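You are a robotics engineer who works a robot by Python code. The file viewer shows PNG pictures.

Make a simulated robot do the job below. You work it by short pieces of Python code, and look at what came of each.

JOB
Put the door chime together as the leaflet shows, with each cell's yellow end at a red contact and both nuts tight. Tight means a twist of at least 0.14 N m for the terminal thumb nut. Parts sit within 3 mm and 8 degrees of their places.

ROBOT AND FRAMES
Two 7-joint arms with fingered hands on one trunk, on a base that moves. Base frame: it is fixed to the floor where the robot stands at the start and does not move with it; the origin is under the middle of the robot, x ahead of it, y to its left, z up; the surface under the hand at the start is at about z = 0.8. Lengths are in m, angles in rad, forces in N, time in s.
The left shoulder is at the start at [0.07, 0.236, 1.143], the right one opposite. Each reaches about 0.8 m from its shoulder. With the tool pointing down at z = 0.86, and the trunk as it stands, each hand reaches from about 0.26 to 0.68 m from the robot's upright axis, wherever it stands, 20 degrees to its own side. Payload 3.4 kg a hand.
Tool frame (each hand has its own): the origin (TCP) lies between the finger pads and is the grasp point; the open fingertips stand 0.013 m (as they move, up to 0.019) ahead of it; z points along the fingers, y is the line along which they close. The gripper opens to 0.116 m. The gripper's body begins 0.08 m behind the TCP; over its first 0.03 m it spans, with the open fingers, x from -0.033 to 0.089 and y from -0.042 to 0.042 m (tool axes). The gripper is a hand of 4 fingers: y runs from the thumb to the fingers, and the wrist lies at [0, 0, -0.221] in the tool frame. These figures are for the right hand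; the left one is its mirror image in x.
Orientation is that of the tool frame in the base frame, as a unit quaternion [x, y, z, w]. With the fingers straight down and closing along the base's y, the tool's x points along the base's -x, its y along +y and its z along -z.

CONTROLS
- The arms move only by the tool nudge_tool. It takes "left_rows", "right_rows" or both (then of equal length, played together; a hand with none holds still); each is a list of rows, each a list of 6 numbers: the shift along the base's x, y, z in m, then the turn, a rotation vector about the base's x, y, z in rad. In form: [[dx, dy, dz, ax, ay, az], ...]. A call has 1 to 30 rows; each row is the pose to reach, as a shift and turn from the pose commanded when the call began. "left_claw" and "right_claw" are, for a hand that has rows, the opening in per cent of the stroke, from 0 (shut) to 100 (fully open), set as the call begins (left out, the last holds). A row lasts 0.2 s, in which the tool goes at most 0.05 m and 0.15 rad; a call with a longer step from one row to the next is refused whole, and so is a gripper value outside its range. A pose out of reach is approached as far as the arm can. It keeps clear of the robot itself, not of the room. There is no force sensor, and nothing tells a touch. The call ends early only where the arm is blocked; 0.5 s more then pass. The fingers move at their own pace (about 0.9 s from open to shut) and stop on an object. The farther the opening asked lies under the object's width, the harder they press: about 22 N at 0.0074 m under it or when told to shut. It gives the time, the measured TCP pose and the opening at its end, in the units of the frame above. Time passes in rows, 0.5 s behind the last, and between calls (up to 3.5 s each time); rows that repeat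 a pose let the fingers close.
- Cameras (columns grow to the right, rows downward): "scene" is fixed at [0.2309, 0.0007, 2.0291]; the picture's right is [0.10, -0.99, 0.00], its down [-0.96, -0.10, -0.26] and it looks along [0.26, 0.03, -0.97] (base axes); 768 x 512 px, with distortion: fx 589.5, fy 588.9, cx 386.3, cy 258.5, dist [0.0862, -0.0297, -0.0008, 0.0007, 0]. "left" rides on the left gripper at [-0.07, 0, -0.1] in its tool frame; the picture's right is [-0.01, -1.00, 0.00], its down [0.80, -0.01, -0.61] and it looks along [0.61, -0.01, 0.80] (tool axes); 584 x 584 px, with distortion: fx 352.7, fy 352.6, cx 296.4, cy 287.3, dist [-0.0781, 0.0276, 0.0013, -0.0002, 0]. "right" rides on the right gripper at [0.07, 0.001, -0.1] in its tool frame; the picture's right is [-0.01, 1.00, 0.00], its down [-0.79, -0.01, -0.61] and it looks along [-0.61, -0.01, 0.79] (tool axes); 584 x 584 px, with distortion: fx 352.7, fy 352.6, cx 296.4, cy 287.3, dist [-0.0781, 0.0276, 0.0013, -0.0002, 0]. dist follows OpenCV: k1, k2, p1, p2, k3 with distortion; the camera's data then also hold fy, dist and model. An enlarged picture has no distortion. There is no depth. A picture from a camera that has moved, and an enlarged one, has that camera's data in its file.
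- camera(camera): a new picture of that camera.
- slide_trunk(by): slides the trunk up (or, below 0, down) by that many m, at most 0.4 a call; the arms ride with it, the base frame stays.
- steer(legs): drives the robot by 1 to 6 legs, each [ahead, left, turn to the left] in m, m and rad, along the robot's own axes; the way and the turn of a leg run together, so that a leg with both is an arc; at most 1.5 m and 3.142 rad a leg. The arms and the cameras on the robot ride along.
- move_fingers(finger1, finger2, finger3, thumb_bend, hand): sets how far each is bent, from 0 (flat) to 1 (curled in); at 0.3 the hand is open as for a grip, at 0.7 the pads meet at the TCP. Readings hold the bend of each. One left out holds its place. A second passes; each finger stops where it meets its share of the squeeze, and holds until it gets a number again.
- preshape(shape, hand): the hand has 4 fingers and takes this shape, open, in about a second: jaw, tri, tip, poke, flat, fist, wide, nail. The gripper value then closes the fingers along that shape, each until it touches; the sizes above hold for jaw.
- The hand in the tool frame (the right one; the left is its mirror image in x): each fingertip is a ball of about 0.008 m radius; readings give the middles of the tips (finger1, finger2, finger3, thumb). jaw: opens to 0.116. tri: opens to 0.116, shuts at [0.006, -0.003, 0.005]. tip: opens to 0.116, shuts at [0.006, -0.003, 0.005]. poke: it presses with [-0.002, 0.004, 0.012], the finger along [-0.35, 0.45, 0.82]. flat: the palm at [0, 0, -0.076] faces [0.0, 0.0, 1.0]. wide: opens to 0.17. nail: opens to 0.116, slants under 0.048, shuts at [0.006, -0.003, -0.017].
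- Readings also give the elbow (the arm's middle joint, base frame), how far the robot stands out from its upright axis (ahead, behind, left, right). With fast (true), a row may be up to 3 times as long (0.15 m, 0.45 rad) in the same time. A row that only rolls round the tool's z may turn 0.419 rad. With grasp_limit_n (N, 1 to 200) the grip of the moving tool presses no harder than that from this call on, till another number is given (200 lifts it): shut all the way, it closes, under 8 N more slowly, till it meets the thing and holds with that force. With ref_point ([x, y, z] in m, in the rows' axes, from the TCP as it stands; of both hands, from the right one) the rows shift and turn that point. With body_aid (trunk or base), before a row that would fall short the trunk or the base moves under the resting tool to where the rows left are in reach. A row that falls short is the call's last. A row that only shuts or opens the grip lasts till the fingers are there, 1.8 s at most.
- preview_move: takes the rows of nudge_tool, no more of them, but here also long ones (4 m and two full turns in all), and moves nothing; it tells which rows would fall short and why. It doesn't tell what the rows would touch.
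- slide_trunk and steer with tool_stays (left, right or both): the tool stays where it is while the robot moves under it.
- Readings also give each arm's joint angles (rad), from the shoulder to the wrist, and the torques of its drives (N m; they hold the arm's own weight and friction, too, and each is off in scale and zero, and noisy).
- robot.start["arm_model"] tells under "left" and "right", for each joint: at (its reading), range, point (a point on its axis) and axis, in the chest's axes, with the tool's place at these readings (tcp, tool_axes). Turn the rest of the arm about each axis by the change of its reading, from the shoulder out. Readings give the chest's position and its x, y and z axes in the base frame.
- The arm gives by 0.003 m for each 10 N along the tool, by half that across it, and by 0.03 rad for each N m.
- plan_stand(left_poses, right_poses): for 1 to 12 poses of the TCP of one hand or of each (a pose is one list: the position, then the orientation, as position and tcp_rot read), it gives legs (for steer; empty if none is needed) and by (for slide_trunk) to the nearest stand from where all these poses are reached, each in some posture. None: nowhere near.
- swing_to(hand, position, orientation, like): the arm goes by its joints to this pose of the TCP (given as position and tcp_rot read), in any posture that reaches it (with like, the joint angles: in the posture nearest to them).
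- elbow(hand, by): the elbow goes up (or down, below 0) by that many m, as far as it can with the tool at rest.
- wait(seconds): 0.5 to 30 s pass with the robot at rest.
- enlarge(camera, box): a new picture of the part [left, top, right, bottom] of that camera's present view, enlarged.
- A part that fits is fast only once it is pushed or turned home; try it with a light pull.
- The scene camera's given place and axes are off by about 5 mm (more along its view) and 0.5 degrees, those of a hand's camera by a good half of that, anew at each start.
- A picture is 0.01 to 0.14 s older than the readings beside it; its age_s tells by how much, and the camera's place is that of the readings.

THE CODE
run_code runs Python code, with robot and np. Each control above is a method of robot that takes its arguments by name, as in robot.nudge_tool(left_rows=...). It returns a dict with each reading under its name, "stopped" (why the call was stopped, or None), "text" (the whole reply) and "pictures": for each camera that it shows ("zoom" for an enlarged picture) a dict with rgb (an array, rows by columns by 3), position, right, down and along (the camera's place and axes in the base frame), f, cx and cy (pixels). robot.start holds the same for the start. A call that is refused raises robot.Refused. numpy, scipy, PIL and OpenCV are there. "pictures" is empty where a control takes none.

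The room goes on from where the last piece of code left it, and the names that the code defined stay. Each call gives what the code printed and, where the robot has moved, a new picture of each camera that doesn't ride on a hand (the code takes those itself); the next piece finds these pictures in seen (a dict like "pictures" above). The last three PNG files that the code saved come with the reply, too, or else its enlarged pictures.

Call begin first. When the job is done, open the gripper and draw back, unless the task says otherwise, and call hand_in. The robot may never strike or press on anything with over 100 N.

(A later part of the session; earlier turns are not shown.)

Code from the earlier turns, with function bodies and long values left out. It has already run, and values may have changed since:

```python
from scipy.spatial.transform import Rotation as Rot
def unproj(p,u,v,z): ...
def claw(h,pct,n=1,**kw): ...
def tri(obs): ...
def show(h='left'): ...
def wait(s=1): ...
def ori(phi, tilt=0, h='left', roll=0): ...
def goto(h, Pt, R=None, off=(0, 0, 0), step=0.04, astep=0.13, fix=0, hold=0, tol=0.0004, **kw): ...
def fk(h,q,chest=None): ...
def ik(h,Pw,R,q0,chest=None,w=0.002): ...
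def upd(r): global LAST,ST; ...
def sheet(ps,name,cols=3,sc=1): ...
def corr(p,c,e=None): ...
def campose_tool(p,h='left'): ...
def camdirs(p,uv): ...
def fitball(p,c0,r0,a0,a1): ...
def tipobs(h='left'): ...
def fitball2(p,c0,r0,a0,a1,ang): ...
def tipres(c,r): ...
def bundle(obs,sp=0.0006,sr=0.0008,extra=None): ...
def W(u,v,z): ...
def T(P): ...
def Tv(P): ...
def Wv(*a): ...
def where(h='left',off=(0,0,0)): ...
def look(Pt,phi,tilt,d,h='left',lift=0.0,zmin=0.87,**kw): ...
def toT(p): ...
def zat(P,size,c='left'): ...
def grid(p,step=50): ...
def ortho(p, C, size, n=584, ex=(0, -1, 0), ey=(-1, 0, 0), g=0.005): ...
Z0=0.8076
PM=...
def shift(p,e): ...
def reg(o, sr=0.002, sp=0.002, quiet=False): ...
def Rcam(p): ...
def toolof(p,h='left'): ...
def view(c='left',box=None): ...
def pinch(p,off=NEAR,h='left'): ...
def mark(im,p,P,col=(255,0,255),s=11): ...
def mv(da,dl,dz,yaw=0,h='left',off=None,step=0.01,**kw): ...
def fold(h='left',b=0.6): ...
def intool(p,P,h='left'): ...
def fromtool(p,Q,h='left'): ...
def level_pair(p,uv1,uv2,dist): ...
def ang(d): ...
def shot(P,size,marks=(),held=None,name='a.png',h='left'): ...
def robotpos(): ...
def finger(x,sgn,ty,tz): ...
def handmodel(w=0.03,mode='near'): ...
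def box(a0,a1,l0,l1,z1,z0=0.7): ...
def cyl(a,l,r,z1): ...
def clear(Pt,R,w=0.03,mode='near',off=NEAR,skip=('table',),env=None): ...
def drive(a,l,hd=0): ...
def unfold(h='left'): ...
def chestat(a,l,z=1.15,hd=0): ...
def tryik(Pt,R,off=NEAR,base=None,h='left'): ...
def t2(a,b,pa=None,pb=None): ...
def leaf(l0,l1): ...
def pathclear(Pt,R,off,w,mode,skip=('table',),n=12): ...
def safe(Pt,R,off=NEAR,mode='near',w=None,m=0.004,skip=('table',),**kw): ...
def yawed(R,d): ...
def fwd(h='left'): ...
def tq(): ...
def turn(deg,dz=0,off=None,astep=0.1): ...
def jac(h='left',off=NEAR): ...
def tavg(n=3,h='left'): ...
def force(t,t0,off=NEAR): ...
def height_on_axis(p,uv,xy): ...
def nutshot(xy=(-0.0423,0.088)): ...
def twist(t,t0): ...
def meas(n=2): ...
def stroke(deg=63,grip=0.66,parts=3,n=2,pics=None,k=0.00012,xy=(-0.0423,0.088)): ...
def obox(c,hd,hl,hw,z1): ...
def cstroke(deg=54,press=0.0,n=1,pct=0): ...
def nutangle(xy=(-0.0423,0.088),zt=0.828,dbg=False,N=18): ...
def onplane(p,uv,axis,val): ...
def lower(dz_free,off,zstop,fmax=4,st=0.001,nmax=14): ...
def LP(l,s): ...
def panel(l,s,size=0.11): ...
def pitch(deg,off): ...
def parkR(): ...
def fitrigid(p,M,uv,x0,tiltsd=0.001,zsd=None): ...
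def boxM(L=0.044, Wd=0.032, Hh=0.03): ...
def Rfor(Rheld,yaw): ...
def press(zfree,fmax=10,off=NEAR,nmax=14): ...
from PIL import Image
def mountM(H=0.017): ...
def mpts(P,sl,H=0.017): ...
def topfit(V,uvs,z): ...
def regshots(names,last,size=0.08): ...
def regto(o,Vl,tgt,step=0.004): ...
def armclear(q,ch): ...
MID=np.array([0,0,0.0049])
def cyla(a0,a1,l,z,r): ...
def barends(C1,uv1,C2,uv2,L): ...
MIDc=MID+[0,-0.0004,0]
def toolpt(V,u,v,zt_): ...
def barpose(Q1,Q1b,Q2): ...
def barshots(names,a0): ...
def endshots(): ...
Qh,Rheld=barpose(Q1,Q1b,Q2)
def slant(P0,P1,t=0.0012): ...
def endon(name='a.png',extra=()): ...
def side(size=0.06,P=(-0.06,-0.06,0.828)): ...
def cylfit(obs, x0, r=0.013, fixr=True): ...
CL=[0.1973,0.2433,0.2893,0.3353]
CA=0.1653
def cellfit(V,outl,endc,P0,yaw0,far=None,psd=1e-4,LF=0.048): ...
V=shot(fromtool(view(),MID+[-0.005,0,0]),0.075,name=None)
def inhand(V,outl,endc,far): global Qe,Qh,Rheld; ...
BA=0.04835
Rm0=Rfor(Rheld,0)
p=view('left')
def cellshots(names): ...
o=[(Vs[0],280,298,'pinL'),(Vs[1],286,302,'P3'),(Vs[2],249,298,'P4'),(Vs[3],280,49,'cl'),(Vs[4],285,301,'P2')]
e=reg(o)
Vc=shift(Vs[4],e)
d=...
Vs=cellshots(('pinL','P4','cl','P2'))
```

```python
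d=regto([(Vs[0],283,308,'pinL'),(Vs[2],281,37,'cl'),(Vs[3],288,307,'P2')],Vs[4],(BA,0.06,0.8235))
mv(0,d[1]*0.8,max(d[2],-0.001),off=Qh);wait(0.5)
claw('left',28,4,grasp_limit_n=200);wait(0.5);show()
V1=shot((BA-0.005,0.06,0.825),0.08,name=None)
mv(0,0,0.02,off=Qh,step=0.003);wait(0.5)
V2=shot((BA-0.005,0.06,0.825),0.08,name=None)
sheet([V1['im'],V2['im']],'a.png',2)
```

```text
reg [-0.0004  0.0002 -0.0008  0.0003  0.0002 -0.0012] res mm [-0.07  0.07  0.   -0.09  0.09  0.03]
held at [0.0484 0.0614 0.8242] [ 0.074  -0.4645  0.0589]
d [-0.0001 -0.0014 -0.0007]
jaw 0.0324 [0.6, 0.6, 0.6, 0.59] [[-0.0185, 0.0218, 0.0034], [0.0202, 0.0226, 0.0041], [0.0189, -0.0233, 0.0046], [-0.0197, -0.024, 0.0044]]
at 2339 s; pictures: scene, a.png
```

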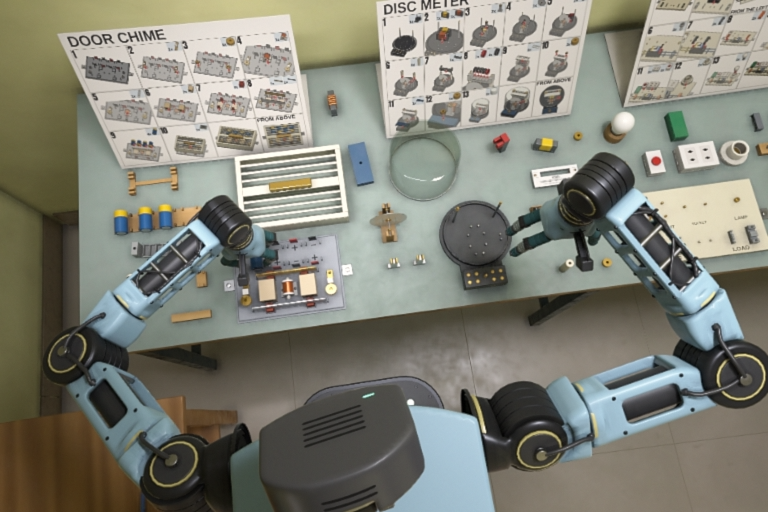

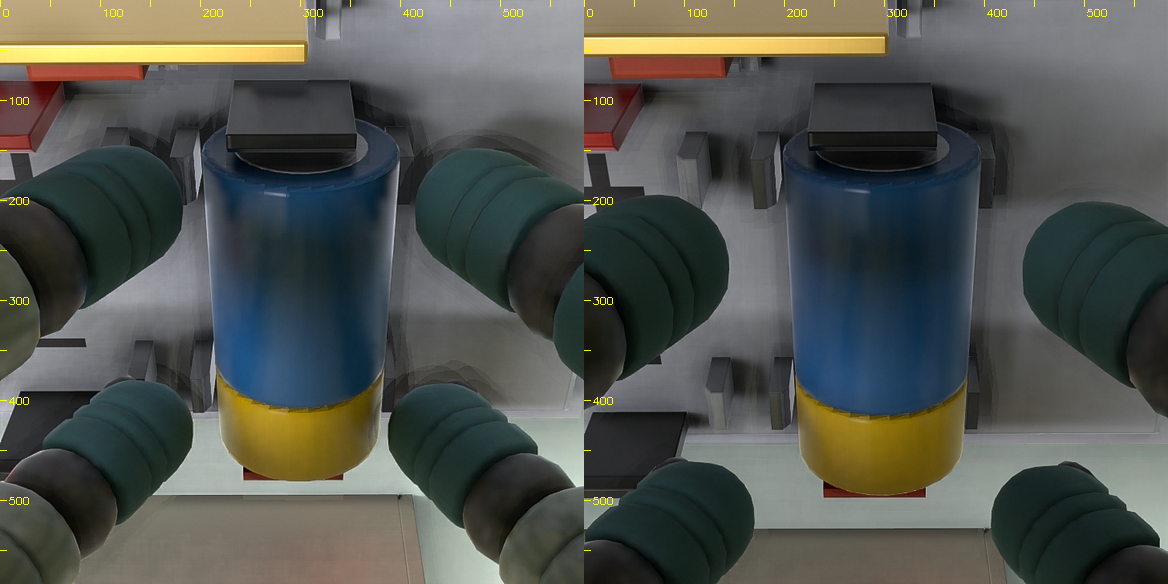

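```python
claw('left',0,3);wait(0.5)
press(0.843,fmax=10,off=MID,nmax=12)
mv(0,0,0.012,off=MID);claw('left',29,2)
V2=shot((BA-0.005,0.06,0.825),0.08,name='b.png')
def hovercell(i):
    global V
    mv(0,0,0.04,off=MID,step=0.02)
    goto('left',(CA,CL[i],0.895),ori(0,0),off=MID,left_claw=29)
    goto('left',(CA,CL[i],0.842),ori(0,0),off=MIDc,step=0.01,fix=1);wait(0.5);show();where('left',MIDc)
    V=shot((CA-0.005,CL[i],0.825),0.075,held=MIDc)
hovercell(1)
```

```text
0.8406 0.5 | 0.8405 3.1 | 0.8400 5.2 | 0.8400 5.3 | 0.8404 7.0 | 0.8403 7.5 | 0.8413 9.2 | 0.8412 13.8 | 
jaw 0.0339 [0.58, 0.58, 0.58, 0.58] [[-0.0189, 0.025, 0.005], [0.0182, 0.0251, 0.0049], [0.0189, -0.025, 0.0045], [-0.0189, -0.0253, 0.0034]]
left pt [0.1648 0.2436 0.8413] phi -0.1 tilt 0.2 roll -0.1 q [1.187, 0.702, -1.164, 0.944, 1.244, -1.515, -1.388] w 0.0339
held [0.165  0.2441 0.841 ]
at 2360 s; pictures: scene, b.png, a.png
```

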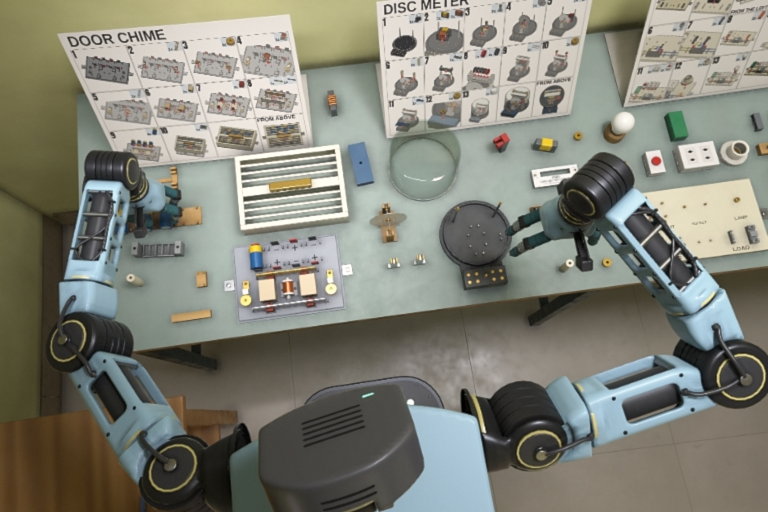

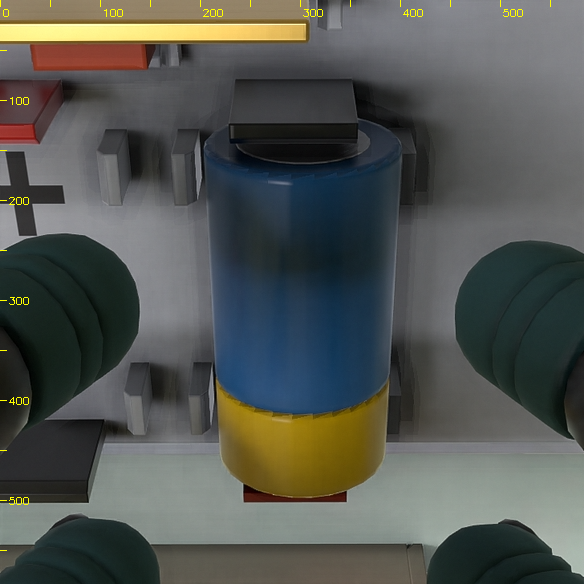

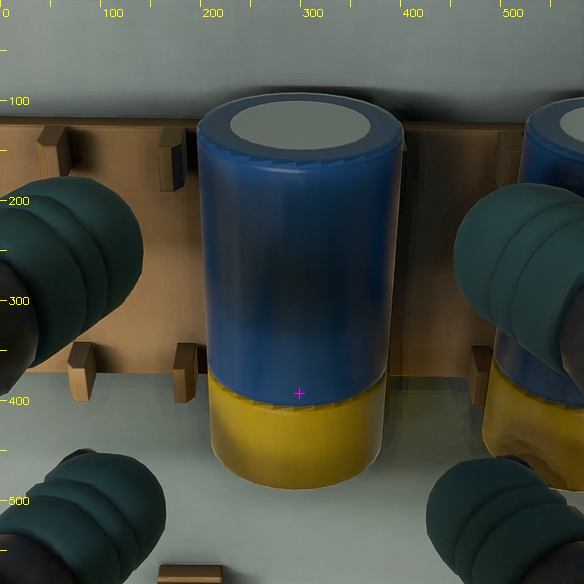

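```python
def pickcell(i,outl,endc,far):
    global V
    P,ax=cellfit(V,outl,endc,(0.1405,CL[i],0.816),0,far=far,LF=0.0482)
    yw=np.degrees(np.arctan2(ax[1],ax[0]))-np.degrees(np.arctan2(*toolof(V)[1].apply([1,0,0])[1::-1]))
    d=P+0.025*ax+[0,-0.0003,0.003]-pinch(V,MIDc);print(d,yw)
    mv(d[0],d[1],0,yaw=yw*0.7,off=MID,step=0.004);mv(0,0,d[2]+0.0035,off=MID,step=0.004);wait(0.5)
    F=lower(-0.0002,MID,0.79,fmax=1.5,nmax=3)
    V0=shot((CA-0.005,CL[i],0.82),0.075,name=None)
    claw('left',15,5,grasp_limit_n=14);wait(0.5);show()
    mv(0,0,0.012,off=MID,step=0.003);wait(0.5)
    V=shot(fromtool(view(),MID+[-0.005,0,0]),0.075,name=None);show()
    sheet([V['im'],V0['im']],'a.png',2)
pickcell(1,[(197,140),(208,360),(404,143),(387,360)],(300,125),490)
```

```text
flat end [0.1403 0.2441 0.8175] mid [0.1653 0.2441 0.8175] yaw 0.1 pitch -0.0 res [ 0.2 -0.9  0.7 -0.9  0.6  0.2 -0.3 -0. ]
[ 0.0003 -0.0003 -0.0206] 0.05255476030023147
0.8234 F [ 0.1  0.  -0.2] | 0.8232 F [ 0.1  0.  -0.2] | 0.8209 F [ 0.1  0.1 -0.3] | 
jaw 0.0239 [0.65, 0.65, 0.64, 0.61] [[-0.019, 0.0159, 0.0037], [0.0186, 0.0164, 0.0032], [0.0187, -0.0183, 0.0036], [-0.0192, -0.0181, 0.0029]]
jaw 0.0176 [0.64, 0.64, 0.64, 0.64] [[-0.0194, 0.0165, 0.0039], [0.0191, 0.0168, 0.0051], [0.0193, -0.0157, 0.0053], [-0.019, -0.0159, 0.0039]]
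at 2374 s; pictures: scene, a.png
```

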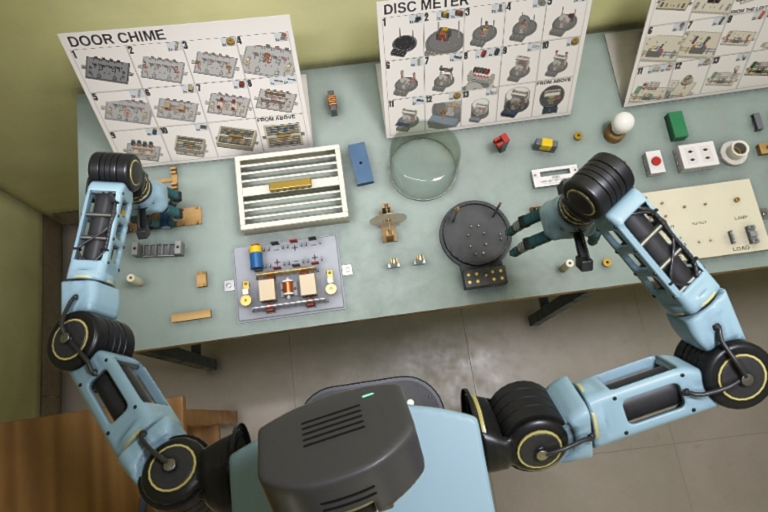

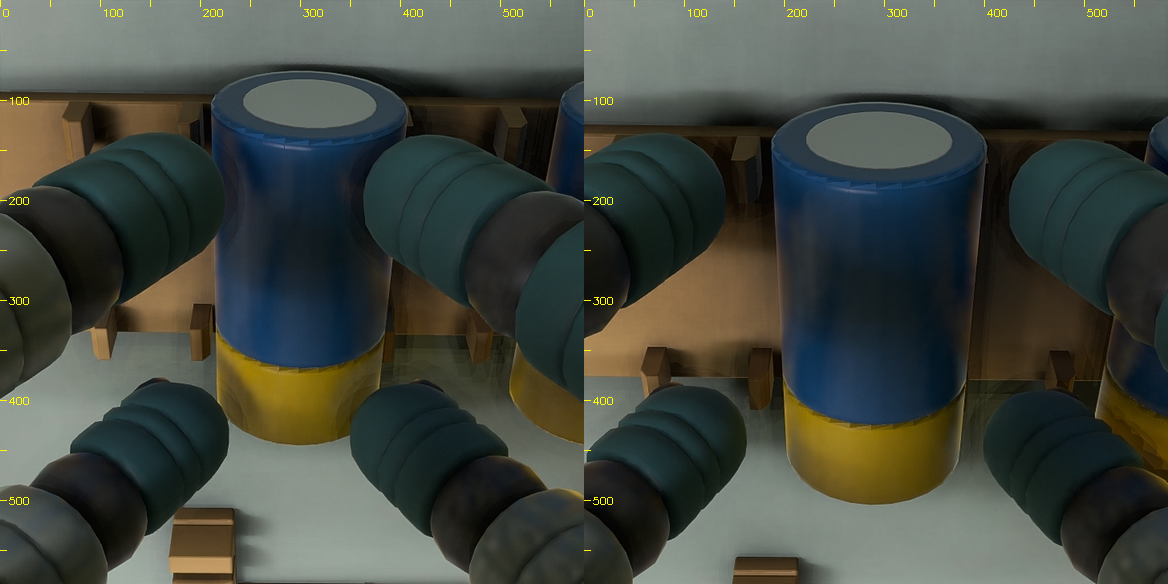

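```python
claw('left',29,3);wait(0.5)
V=shot((CA-0.005,CL[1],0.82),0.075,held=MIDc)
```

```text
held [0.1646 0.2419 0.8343]
at 2375 s; pictures: scene, a.png
```

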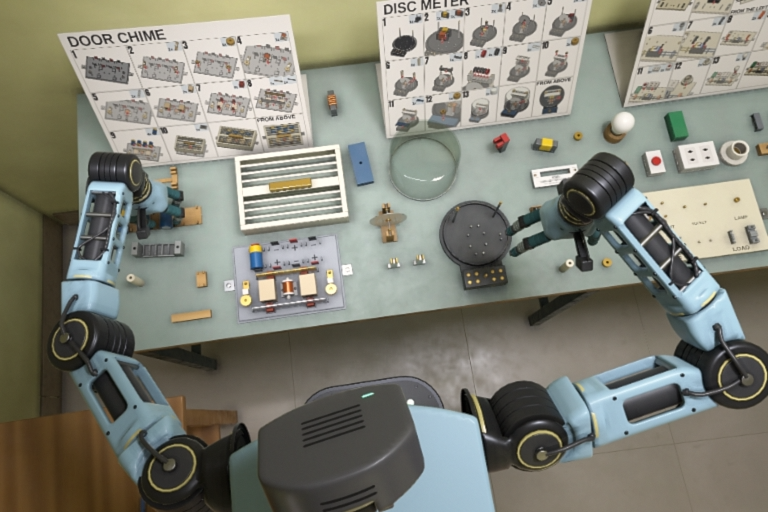

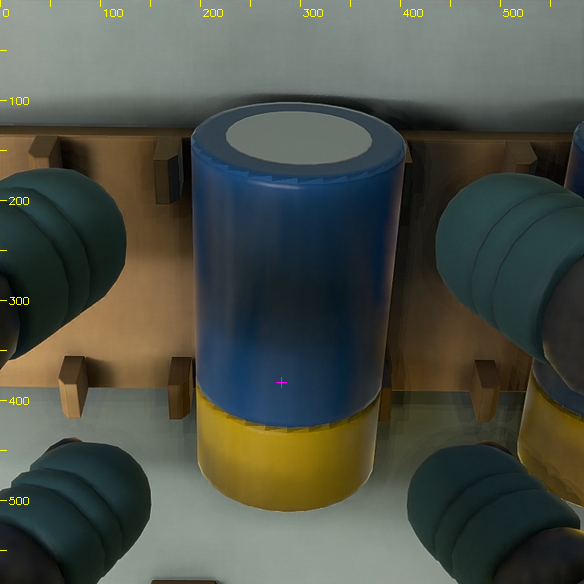

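```python
def downcell(i,outl,endc,far):
    global V
    P,ax=cellfit(V,outl,endc,(0.1405,CL[i],0.816),0,far=far,LF=0.0482)
    yw=np.degrees(np.arctan2(ax[1],ax[0]))-np.degrees(np.arctan2(*toolof(V)[1].apply([1,0,0])[1::-1]))
    d=P+0.025*ax+[0,0,0.003]-pinch(V,MIDc);print(d,yw)
    mv(d[0],d[1],0,yaw=yw*0.7,off=MID,step=0.004);mv(0,0,d[2]+0.003,off=MID,step=0.004);claw('left',25,2);wait(0.5);show()
    F=lower(-0.0002,MID,0.79,fmax=1.6,nmax=6)
    V=shot((CA-0.005,CL[i],0.82),0.075,held=MIDc)
downcell(1,[(191,160),(197,380),(406,163),(382,380)],(299,137),511)
```

```text
flat end [0.1399 0.2438 0.818 ] mid [0.1649 0.2433 0.818 ] yaw -1.0 pitch -0.0 res [ 0.7 -0.8  0.9 -0.8  0.2 -0.   0.  -0. ]
[ 0.0004  0.0015 -0.0133] -0.9856724595800543
jaw 0.0272 [0.6, 0.6, 0.6, 0.61] [[-0.0196, 0.0224, 0.0056], [0.0192, 0.0236, 0.0054], [0.0193, -0.0232, 0.0051], [-0.0187, -0.0229, 0.0053]]
0.8219 F [-0.1 -0.  -0. ] | 0.8200 F [-0.1 -0.2 -0.2] | 0.8186 F [ 0.  -0.1 -0.1] | 0.8189 F [-0.  -0.   0.3] | 0.8172 F [-0.2 -0.8  0.7] | 0.8181 F [ 0.3 -1.3  1.5] | 
held [0.1646 0.2428 0.8181]
at 2390 s; pictures: scene, a.png
```

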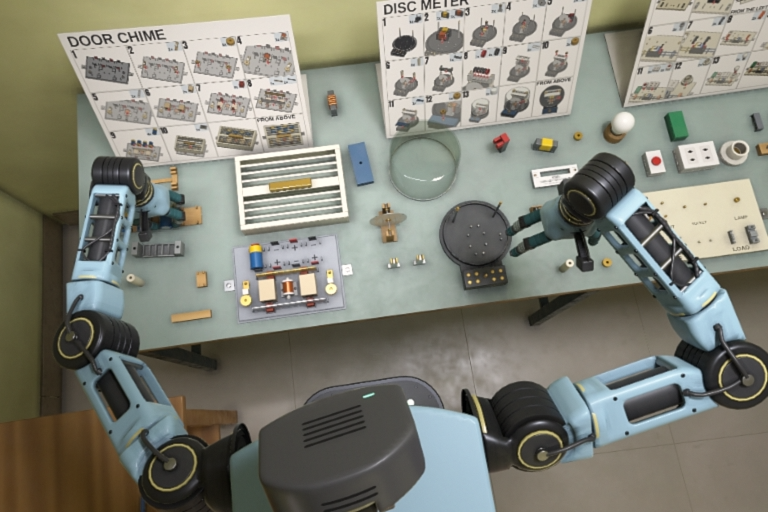

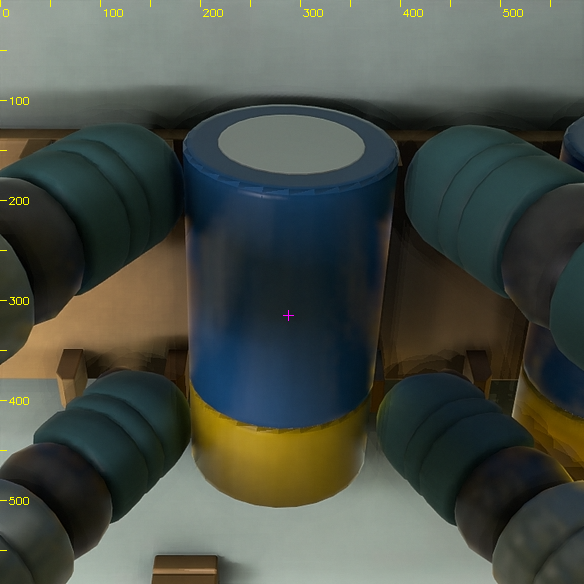

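```python
def gripcell():
    global V
    mv(0,0,0.0007,off=MID);claw('left',15,5,grasp_limit_n=14);wait(0.5);show()
    mv(0,0,0.012,off=MID,step=0.003);wait(2)
    V=shot(fromtool(view(),MID+[-0.005,0,0]),0.075);show()
gripcell()
```

```text
jaw 0.0221 [0.62, 0.63, 0.64, 0.63] [[-0.0186, 0.0193, 0.0042], [0.019, 0.0192, 0.0056], [0.0194, -0.0163, 0.0036], [-0.0195, -0.0167, 0.004]]
jaw 0.0214 [0.63, 0.63, 0.64, 0.63] [[-0.0186, 0.0193, 0.0042], [0.0187, 0.0191, 0.0039], [0.0193, -0.0181, 0.0045], [-0.0195, -0.0167, 0.004]]
at 2397 s; pictures: scene, a.png
```

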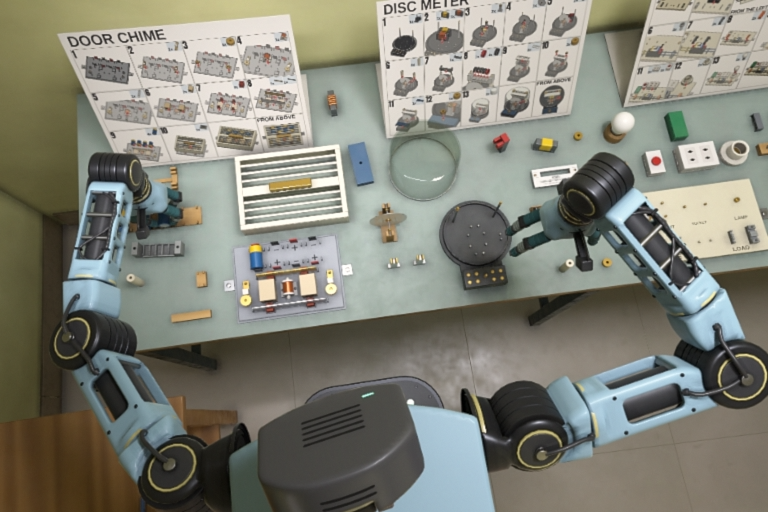

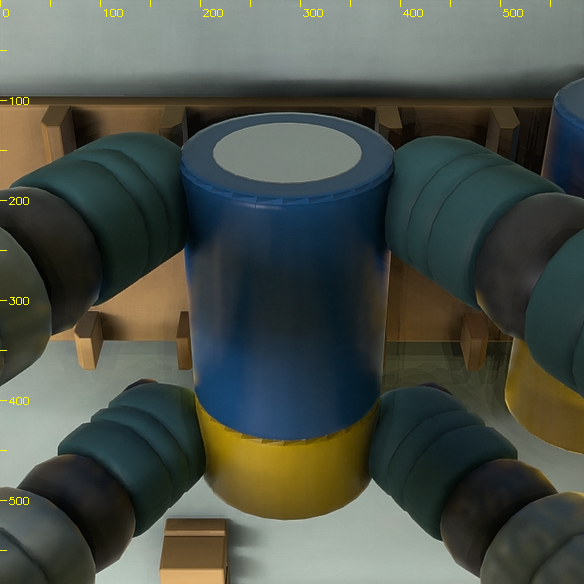

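```python
import inspect
inhand(V,[(190,300),(387,300),(195,390),(381,390)],(287,152),520)
V['im'].save('b.png') if hasattr(V['im'],'save') else None
mv(0,0,0.06,off=MID)
Rm0=Rfor(Rheld,0)
goto('left',(BA,-0.02,0.89),Rm0,off=Qh,step=0.02);wait(0.5)
goto('left',(BA,-0.02,0.856),Rm0,off=Qh,step=0.01,fix=1);wait(0.5);show()
Vs=cellshots(['P2','P3','P4','frR_b','frL_b'])
```

```text
flat end [0.141  0.2425 0.8286] mid [0.166  0.2426 0.8287] yaw 0.1 pitch 0.3 res [-1.5 -0.2  0.7 -0.   0.7  0.3 -0.4  0.6]
Qh [0.0006 0.0003 0.0054] [-0.1796 -0.2064  0.6817]
jaw 0.0216 [0.63, 0.63, 0.64, 0.63] [[-0.0186, 0.0193, 0.0042], [0.0187, 0.0191, 0.0039], [0.0193, -0.0181, 0.0045], [-0.0195, -0.0167, 0.004]]
held [[ 0.0217 -0.0205  0.8557]
 [ 0.0467 -0.0204  0.8556]]
at 2405 s; pictures: scene, a.png
```

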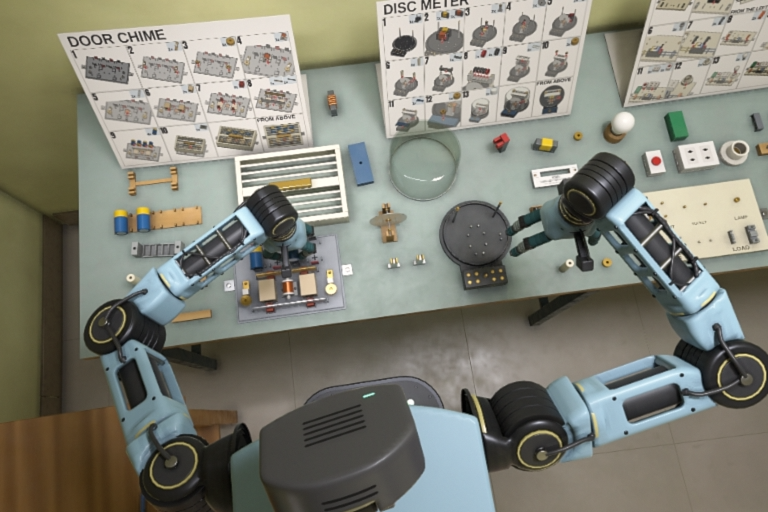

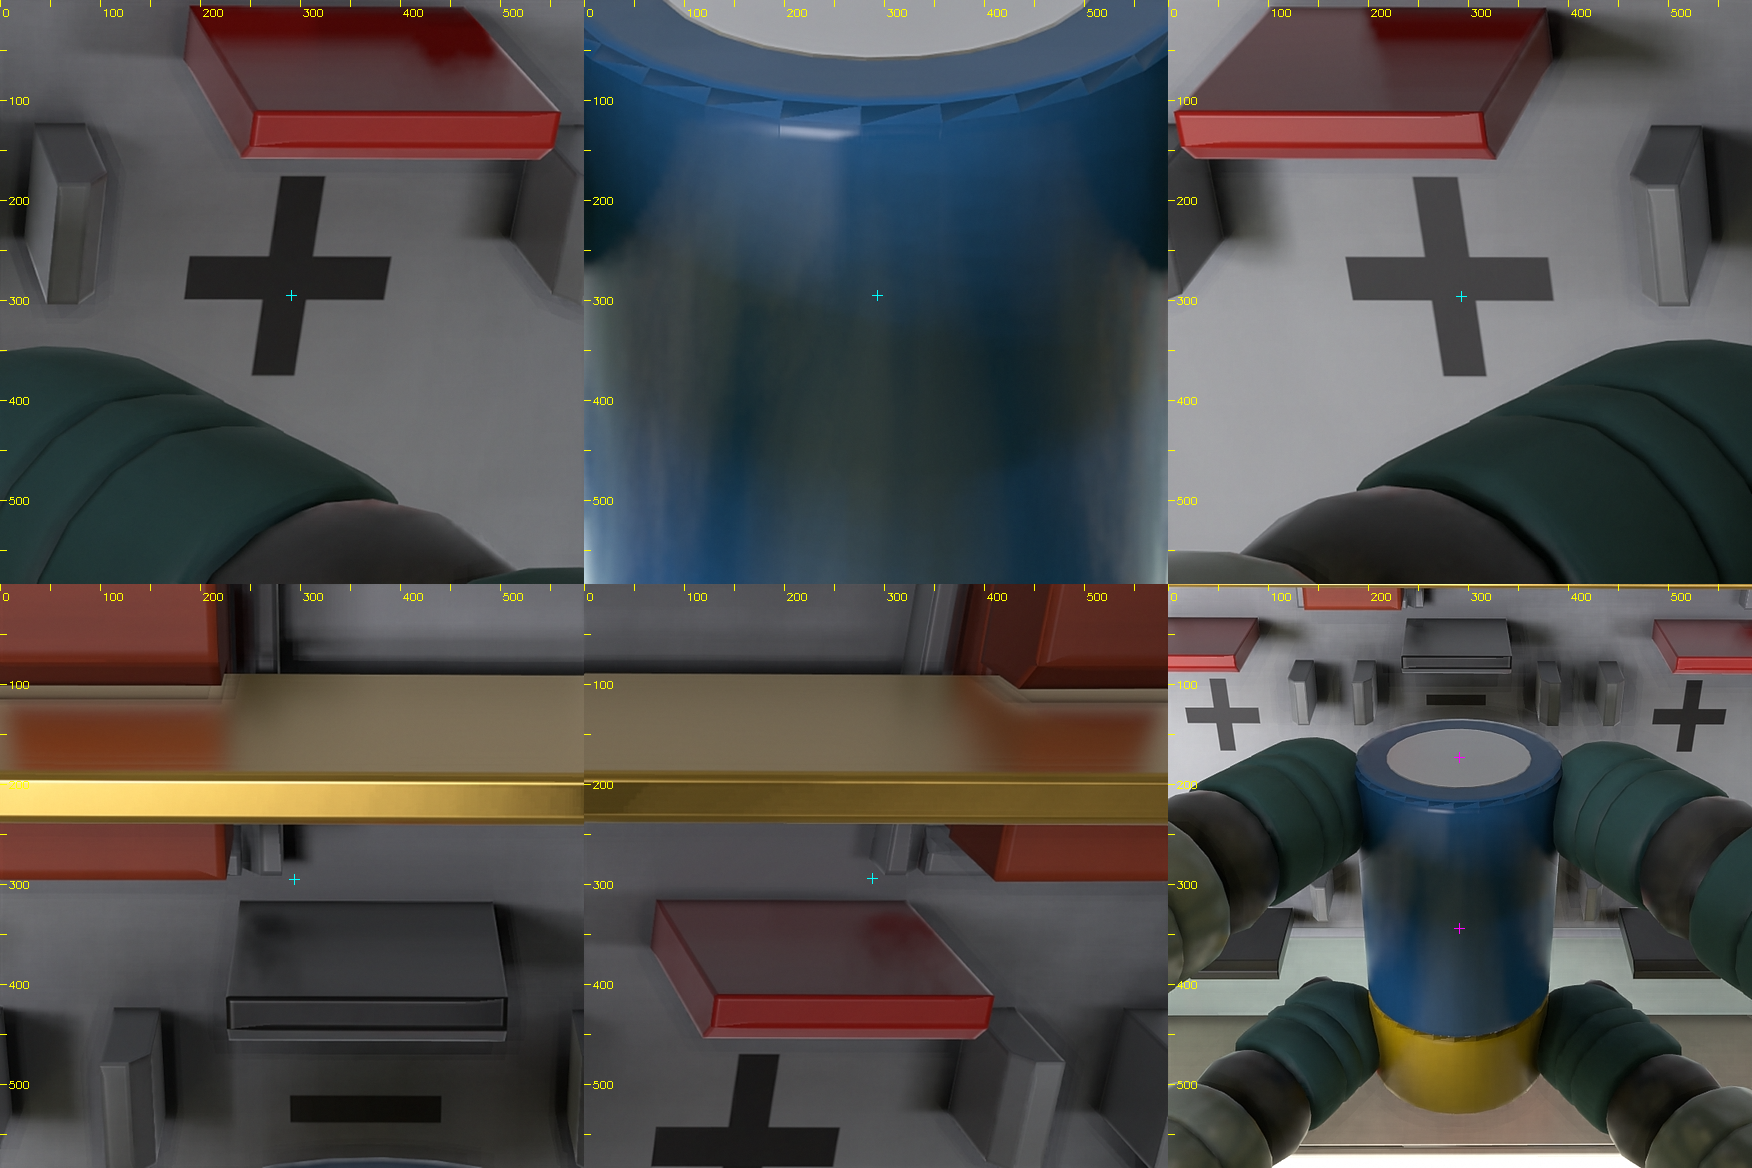

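```python
d=regto([(Vs[0],288,278,'P2'),(Vs[2],295,278,'P4')],Vs[-1],(BA,-0.02,0.843))
mv(d[0],d[1],d[2],off=Qh,step=0.004);wait(0.5)
Vs=cellshots(['P2','P4'])
```

```text
reg [ 0.0007  0.      0.0012 -0.0001 -0.      0.0004] res mm [ 0.01 -0.02 -0.01  0.03]
held at [ 0.0474 -0.0203  0.8568] [0.4247 0.1673 0.3089]
d [ 0.0009  0.0003 -0.0138]
held [[ 0.0237 -0.0205  0.8435]
 [ 0.0487 -0.0203  0.8435]]
at 2407 s; pictures: scene, a.png
```

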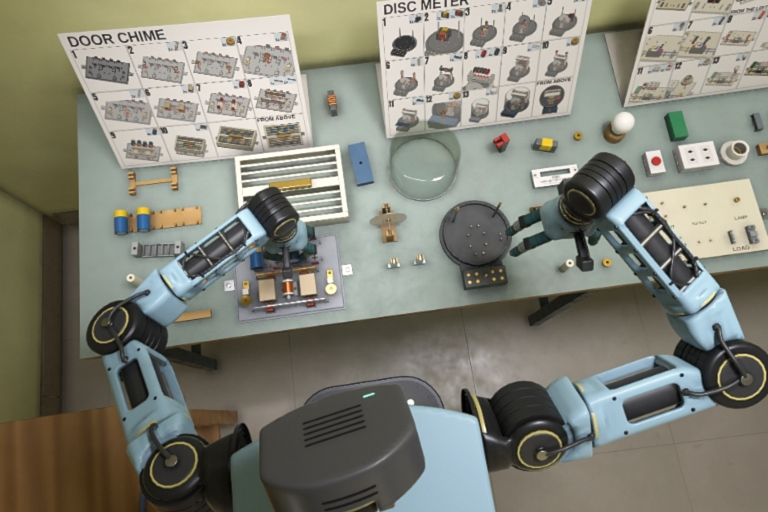

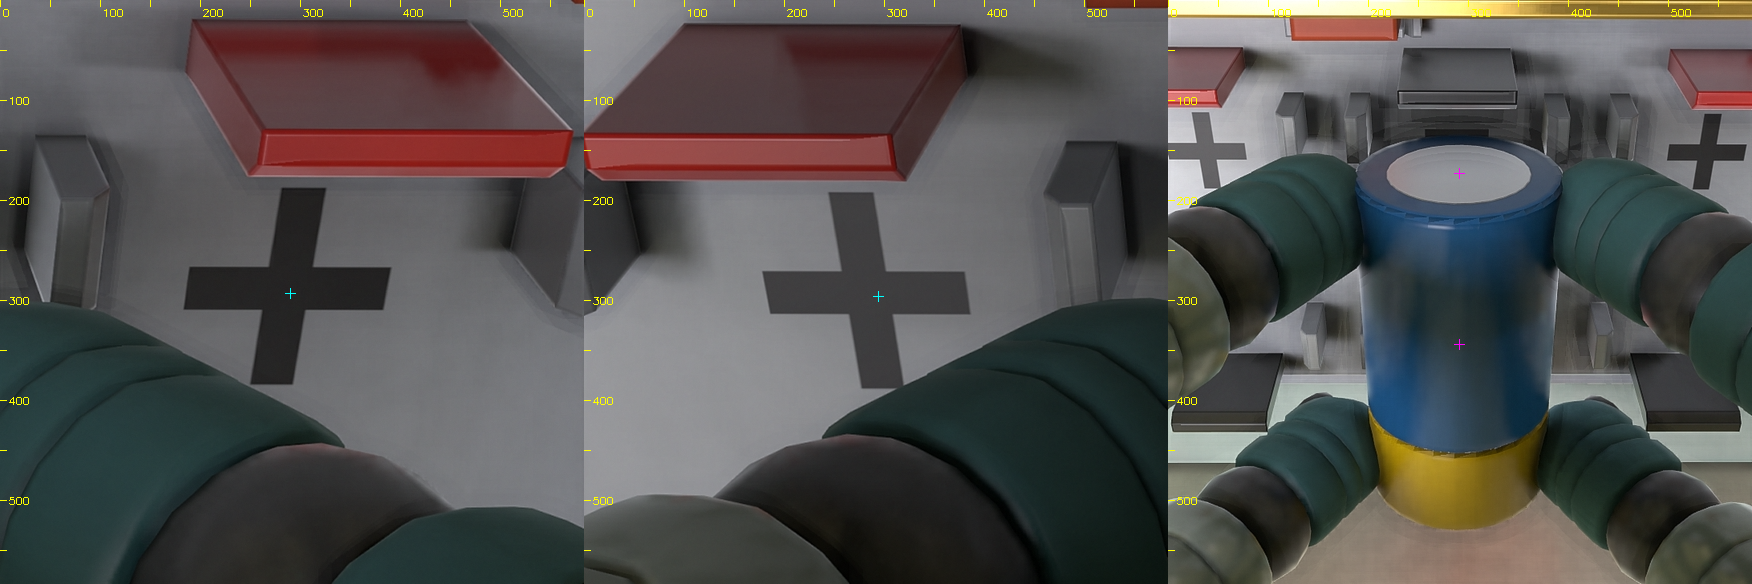

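```python
d=regto([(Vs[0],288,288,'P2'),(Vs[1],282,292,'P4')],Vs[-1],(BA,-0.02,0.833))
mv(d[0],d[1],0,off=Qh,step=0.004)
F=lower(d[2],Qh,0.8245,fmax=3,st=0.002,nmax=8);show()
Vs=cellshots(['P2','P4'])
```

```text
reg [ 0.0006  0.0004 -0.0009  0.0001 -0.     -0.0002] res mm [-0.01  0.02  0.01 -0.02]
held at [ 0.0493 -0.0199  0.8426] [0.3699 0.0237 0.3315]
d [-0.001  -0.0001 -0.0096]
0.8307 F [-0.1 -0.   0. ] | 0.8290 F [-0.   0.   0.3] | 0.8264 F [-0.  -0.   0.3] | 0.8245 F [-0.1 -0.   0.4] | 0.8236 F [ 0.1 -0.2  2.2] | 
jaw 0.0212 [0.63, 0.63, 0.64, 0.63] [[-0.0186, 0.0193, 0.0042], [0.0187, 0.0191, 0.0039], [0.0193, -0.0181, 0.0045], [-0.0185, -0.0176, 0.004]]
held [[ 0.0238 -0.0212  0.8237]
 [ 0.0488 -0.0211  0.8236]]
at 2418 s; pictures: scene, a.png
```

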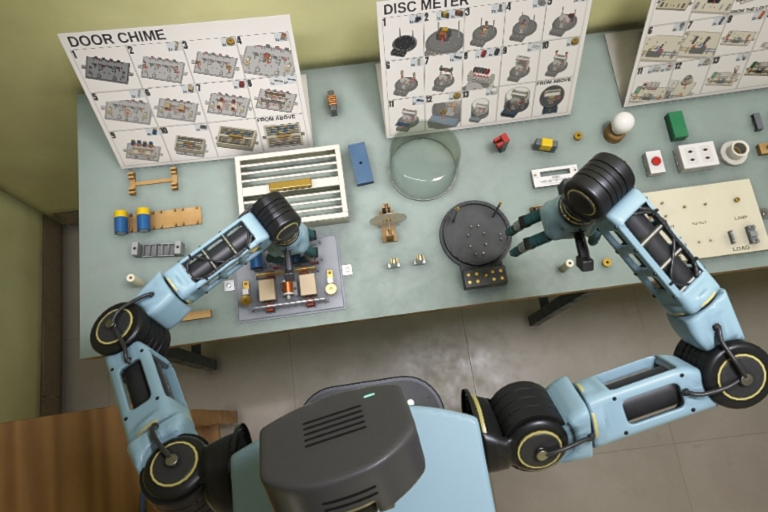

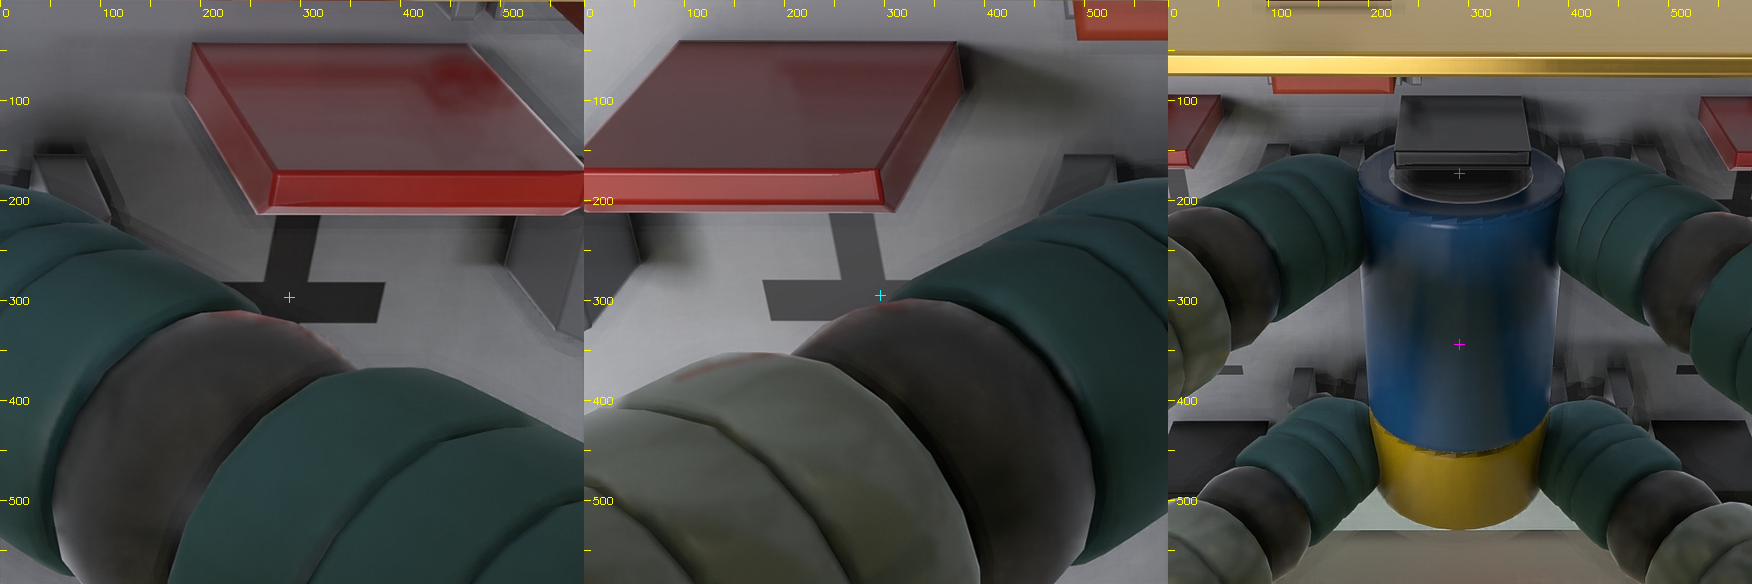

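```python
mv(0,0,0.0005,off=MID)
claw('left',28,4,grasp_limit_n=200);wait(0.5);show()
V=shot((BA-0.005,-0.02,0.825),0.09)
```

```text
jaw 0.031 [0.6, 0.61, 0.59, 0.59] [[-0.019, 0.0219, 0.0036], [0.0184, 0.0221, 0.0038], [0.0186, -0.0246, 0.0047], [-0.0184, -0.0235, 0.0056]]
at 2421 s; pictures: scene, a.png
```

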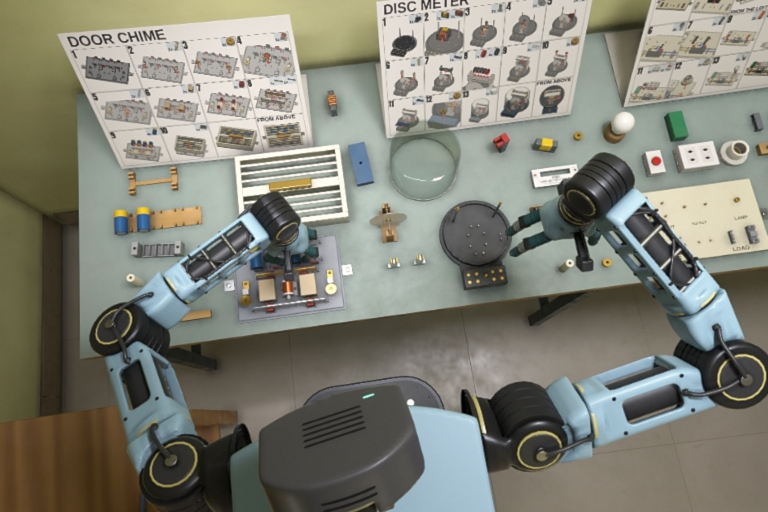

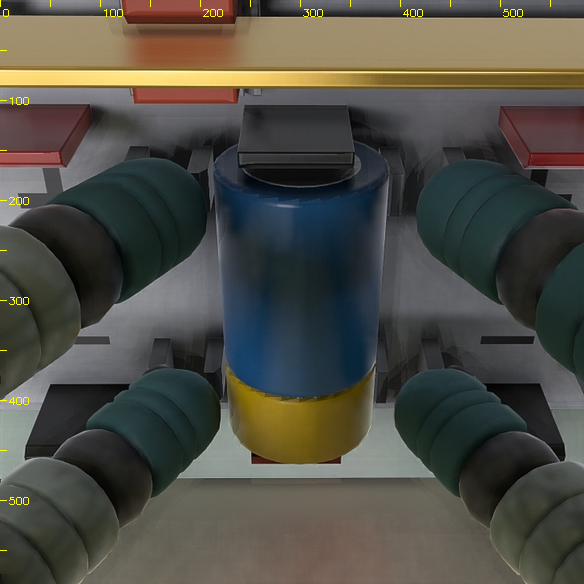

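```python
mv(0,0,0.028,off=MID,step=0.004)
goto('left',(BA,-0.02,0.852),None,off=MID,step=0.005)
claw('left',0,3);wait(0.5);press(0.843,fmax=10,off=MID)
mv(0,0,0.01,off=MID)
V0=shot((BA-0.005,-0.02,0.825),0.11,name='b.png')
hovercell(2)
```

```text
0.8434 -0.2 | 0.8429 0.5 | 0.8405 0.1 | 0.8403 3.0 | 0.8407 4.6 | 0.8407 7.7 | 0.8404 7.5 | 0.8405 11.5 | 
jaw 0.0342 [0.59, 0.58, 0.59, 0.58] [[-0.0195, 0.0236, 0.0048], [0.0187, 0.0249, 0.0056], [0.0185, -0.0252, 0.0036], [-0.0201, -0.0245, 0.0045]]
left pt [0.1663 0.2918 0.8416] phi 0.4 tilt -0.2 roll -0.4 q [1.206, 0.693, -1.136, 0.775, 1.234, -1.504, -1.541] w 0.0342
held [0.1668 0.2918 0.8414]
at 2446 s; pictures: scene, b.png, a.png
```

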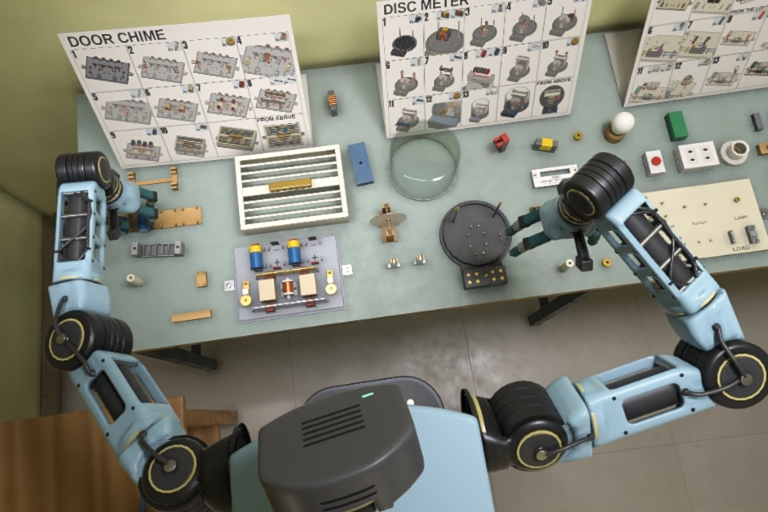

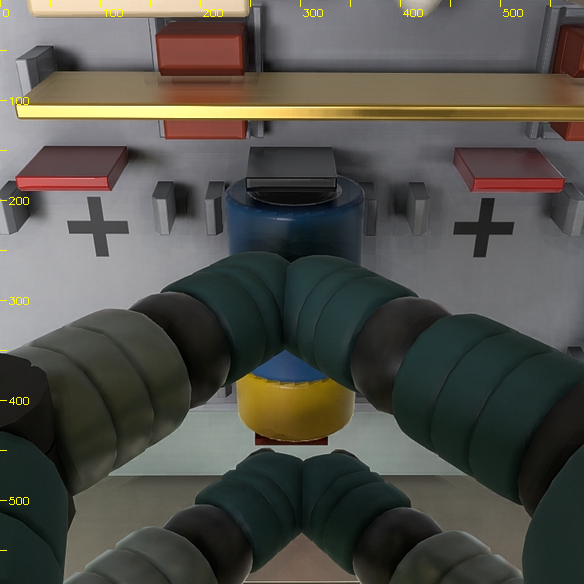

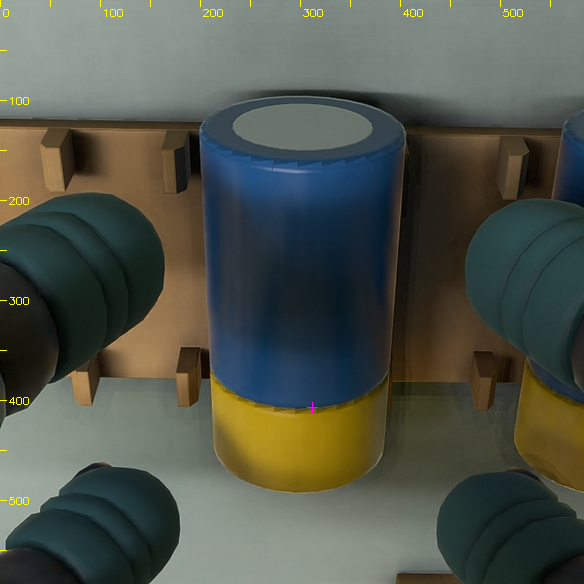

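```python
downcell(2,[(203,200),(402,200),(210,380),(389,380)],(303,127),492)
```

```text
flat end [0.1405 0.2904 0.8174] mid [0.1655 0.2903 0.8174] yaw -0.1 pitch -0.0 res [-0.3  0.1  0.8  0.7  0.5 -0.4  0.5 -0. ]
[-0.0013 -0.0015 -0.021 ] -0.4456334482182408
jaw 0.0283 [0.6, 0.6, 0.6, 0.6] [[-0.0191, 0.0244, 0.0046], [0.019, 0.0229, 0.0051], [0.0191, -0.0235, 0.0044], [-0.0192, -0.0228, 0.005]]
0.8230 F [0.  0.1 0. ] | 0.8224 F [-0.   0.1  0.1] | 0.8209 F [0.1 0.  0.1] | 0.8209 F [-0.  -0.   0.1] | 0.8200 F [ 0.1  0.  -0.1] | 0.8190 F [ 0.1  0.1 -0.1] | 
held [0.1635 0.2886 0.819 ]
at 2461 s; pictures: scene, a.png
```

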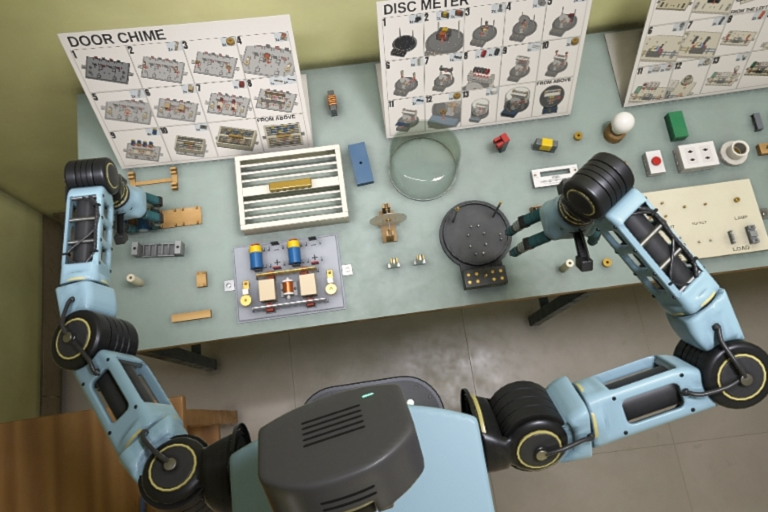

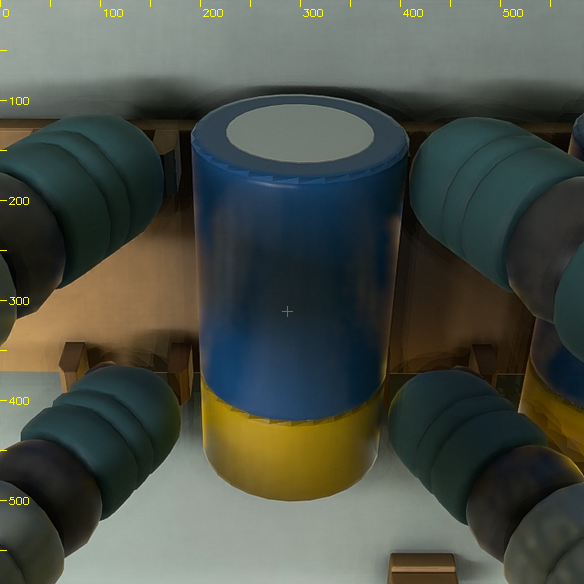

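```python
P,ax=cellfit(V,[(193,200),(405,200),(201,380),(386,380)],(300,133),(0.1405,CL[2],0.816),0,far=500,LF=0.0482)
d=P+0.025*ax-pinch(V,MIDc);print(d)
mv(d[0],d[1],0,off=MID,step=0.004)
F=lower(-0.0002,MID,0.79,fmax=1.6,nmax=3)
V=shot((CA-0.005,CL[2],0.82),0.075,held=MIDc,name='b.png')
gripcell()
```

```text
flat end [0.139  0.29   0.8179] mid [0.164  0.2898 0.8179] yaw -0.4 pitch -0.0 res [ 0.8  1.3  0.2  0.1  0.5 -0.6  1.  -0. ]
[ 0.0005  0.0012 -0.0011]
0.8173 F [ 0.3 -0.9  1. ] | 0.8171 F [-0.3 -1.6  1.6] | 
held [0.1646 0.2883 0.8171]
jaw 0.0229 [0.63, 0.63, 0.64, 0.63] [[-0.0191, 0.0191, 0.005], [0.0192, 0.0193, 0.0037], [0.0182, -0.0178, 0.0039], [-0.0189, -0.0163, 0.0036]]
jaw 0.0226 [0.63, 0.63, 0.64, 0.63] [[-0.0191, 0.0191, 0.005], [0.0192, 0.0193, 0.0037], [0.0182, -0.0178, 0.0039], [-0.0189, -0.0163, 0.0036]]
at 2473 s; pictures: scene, b.png, a.png
```

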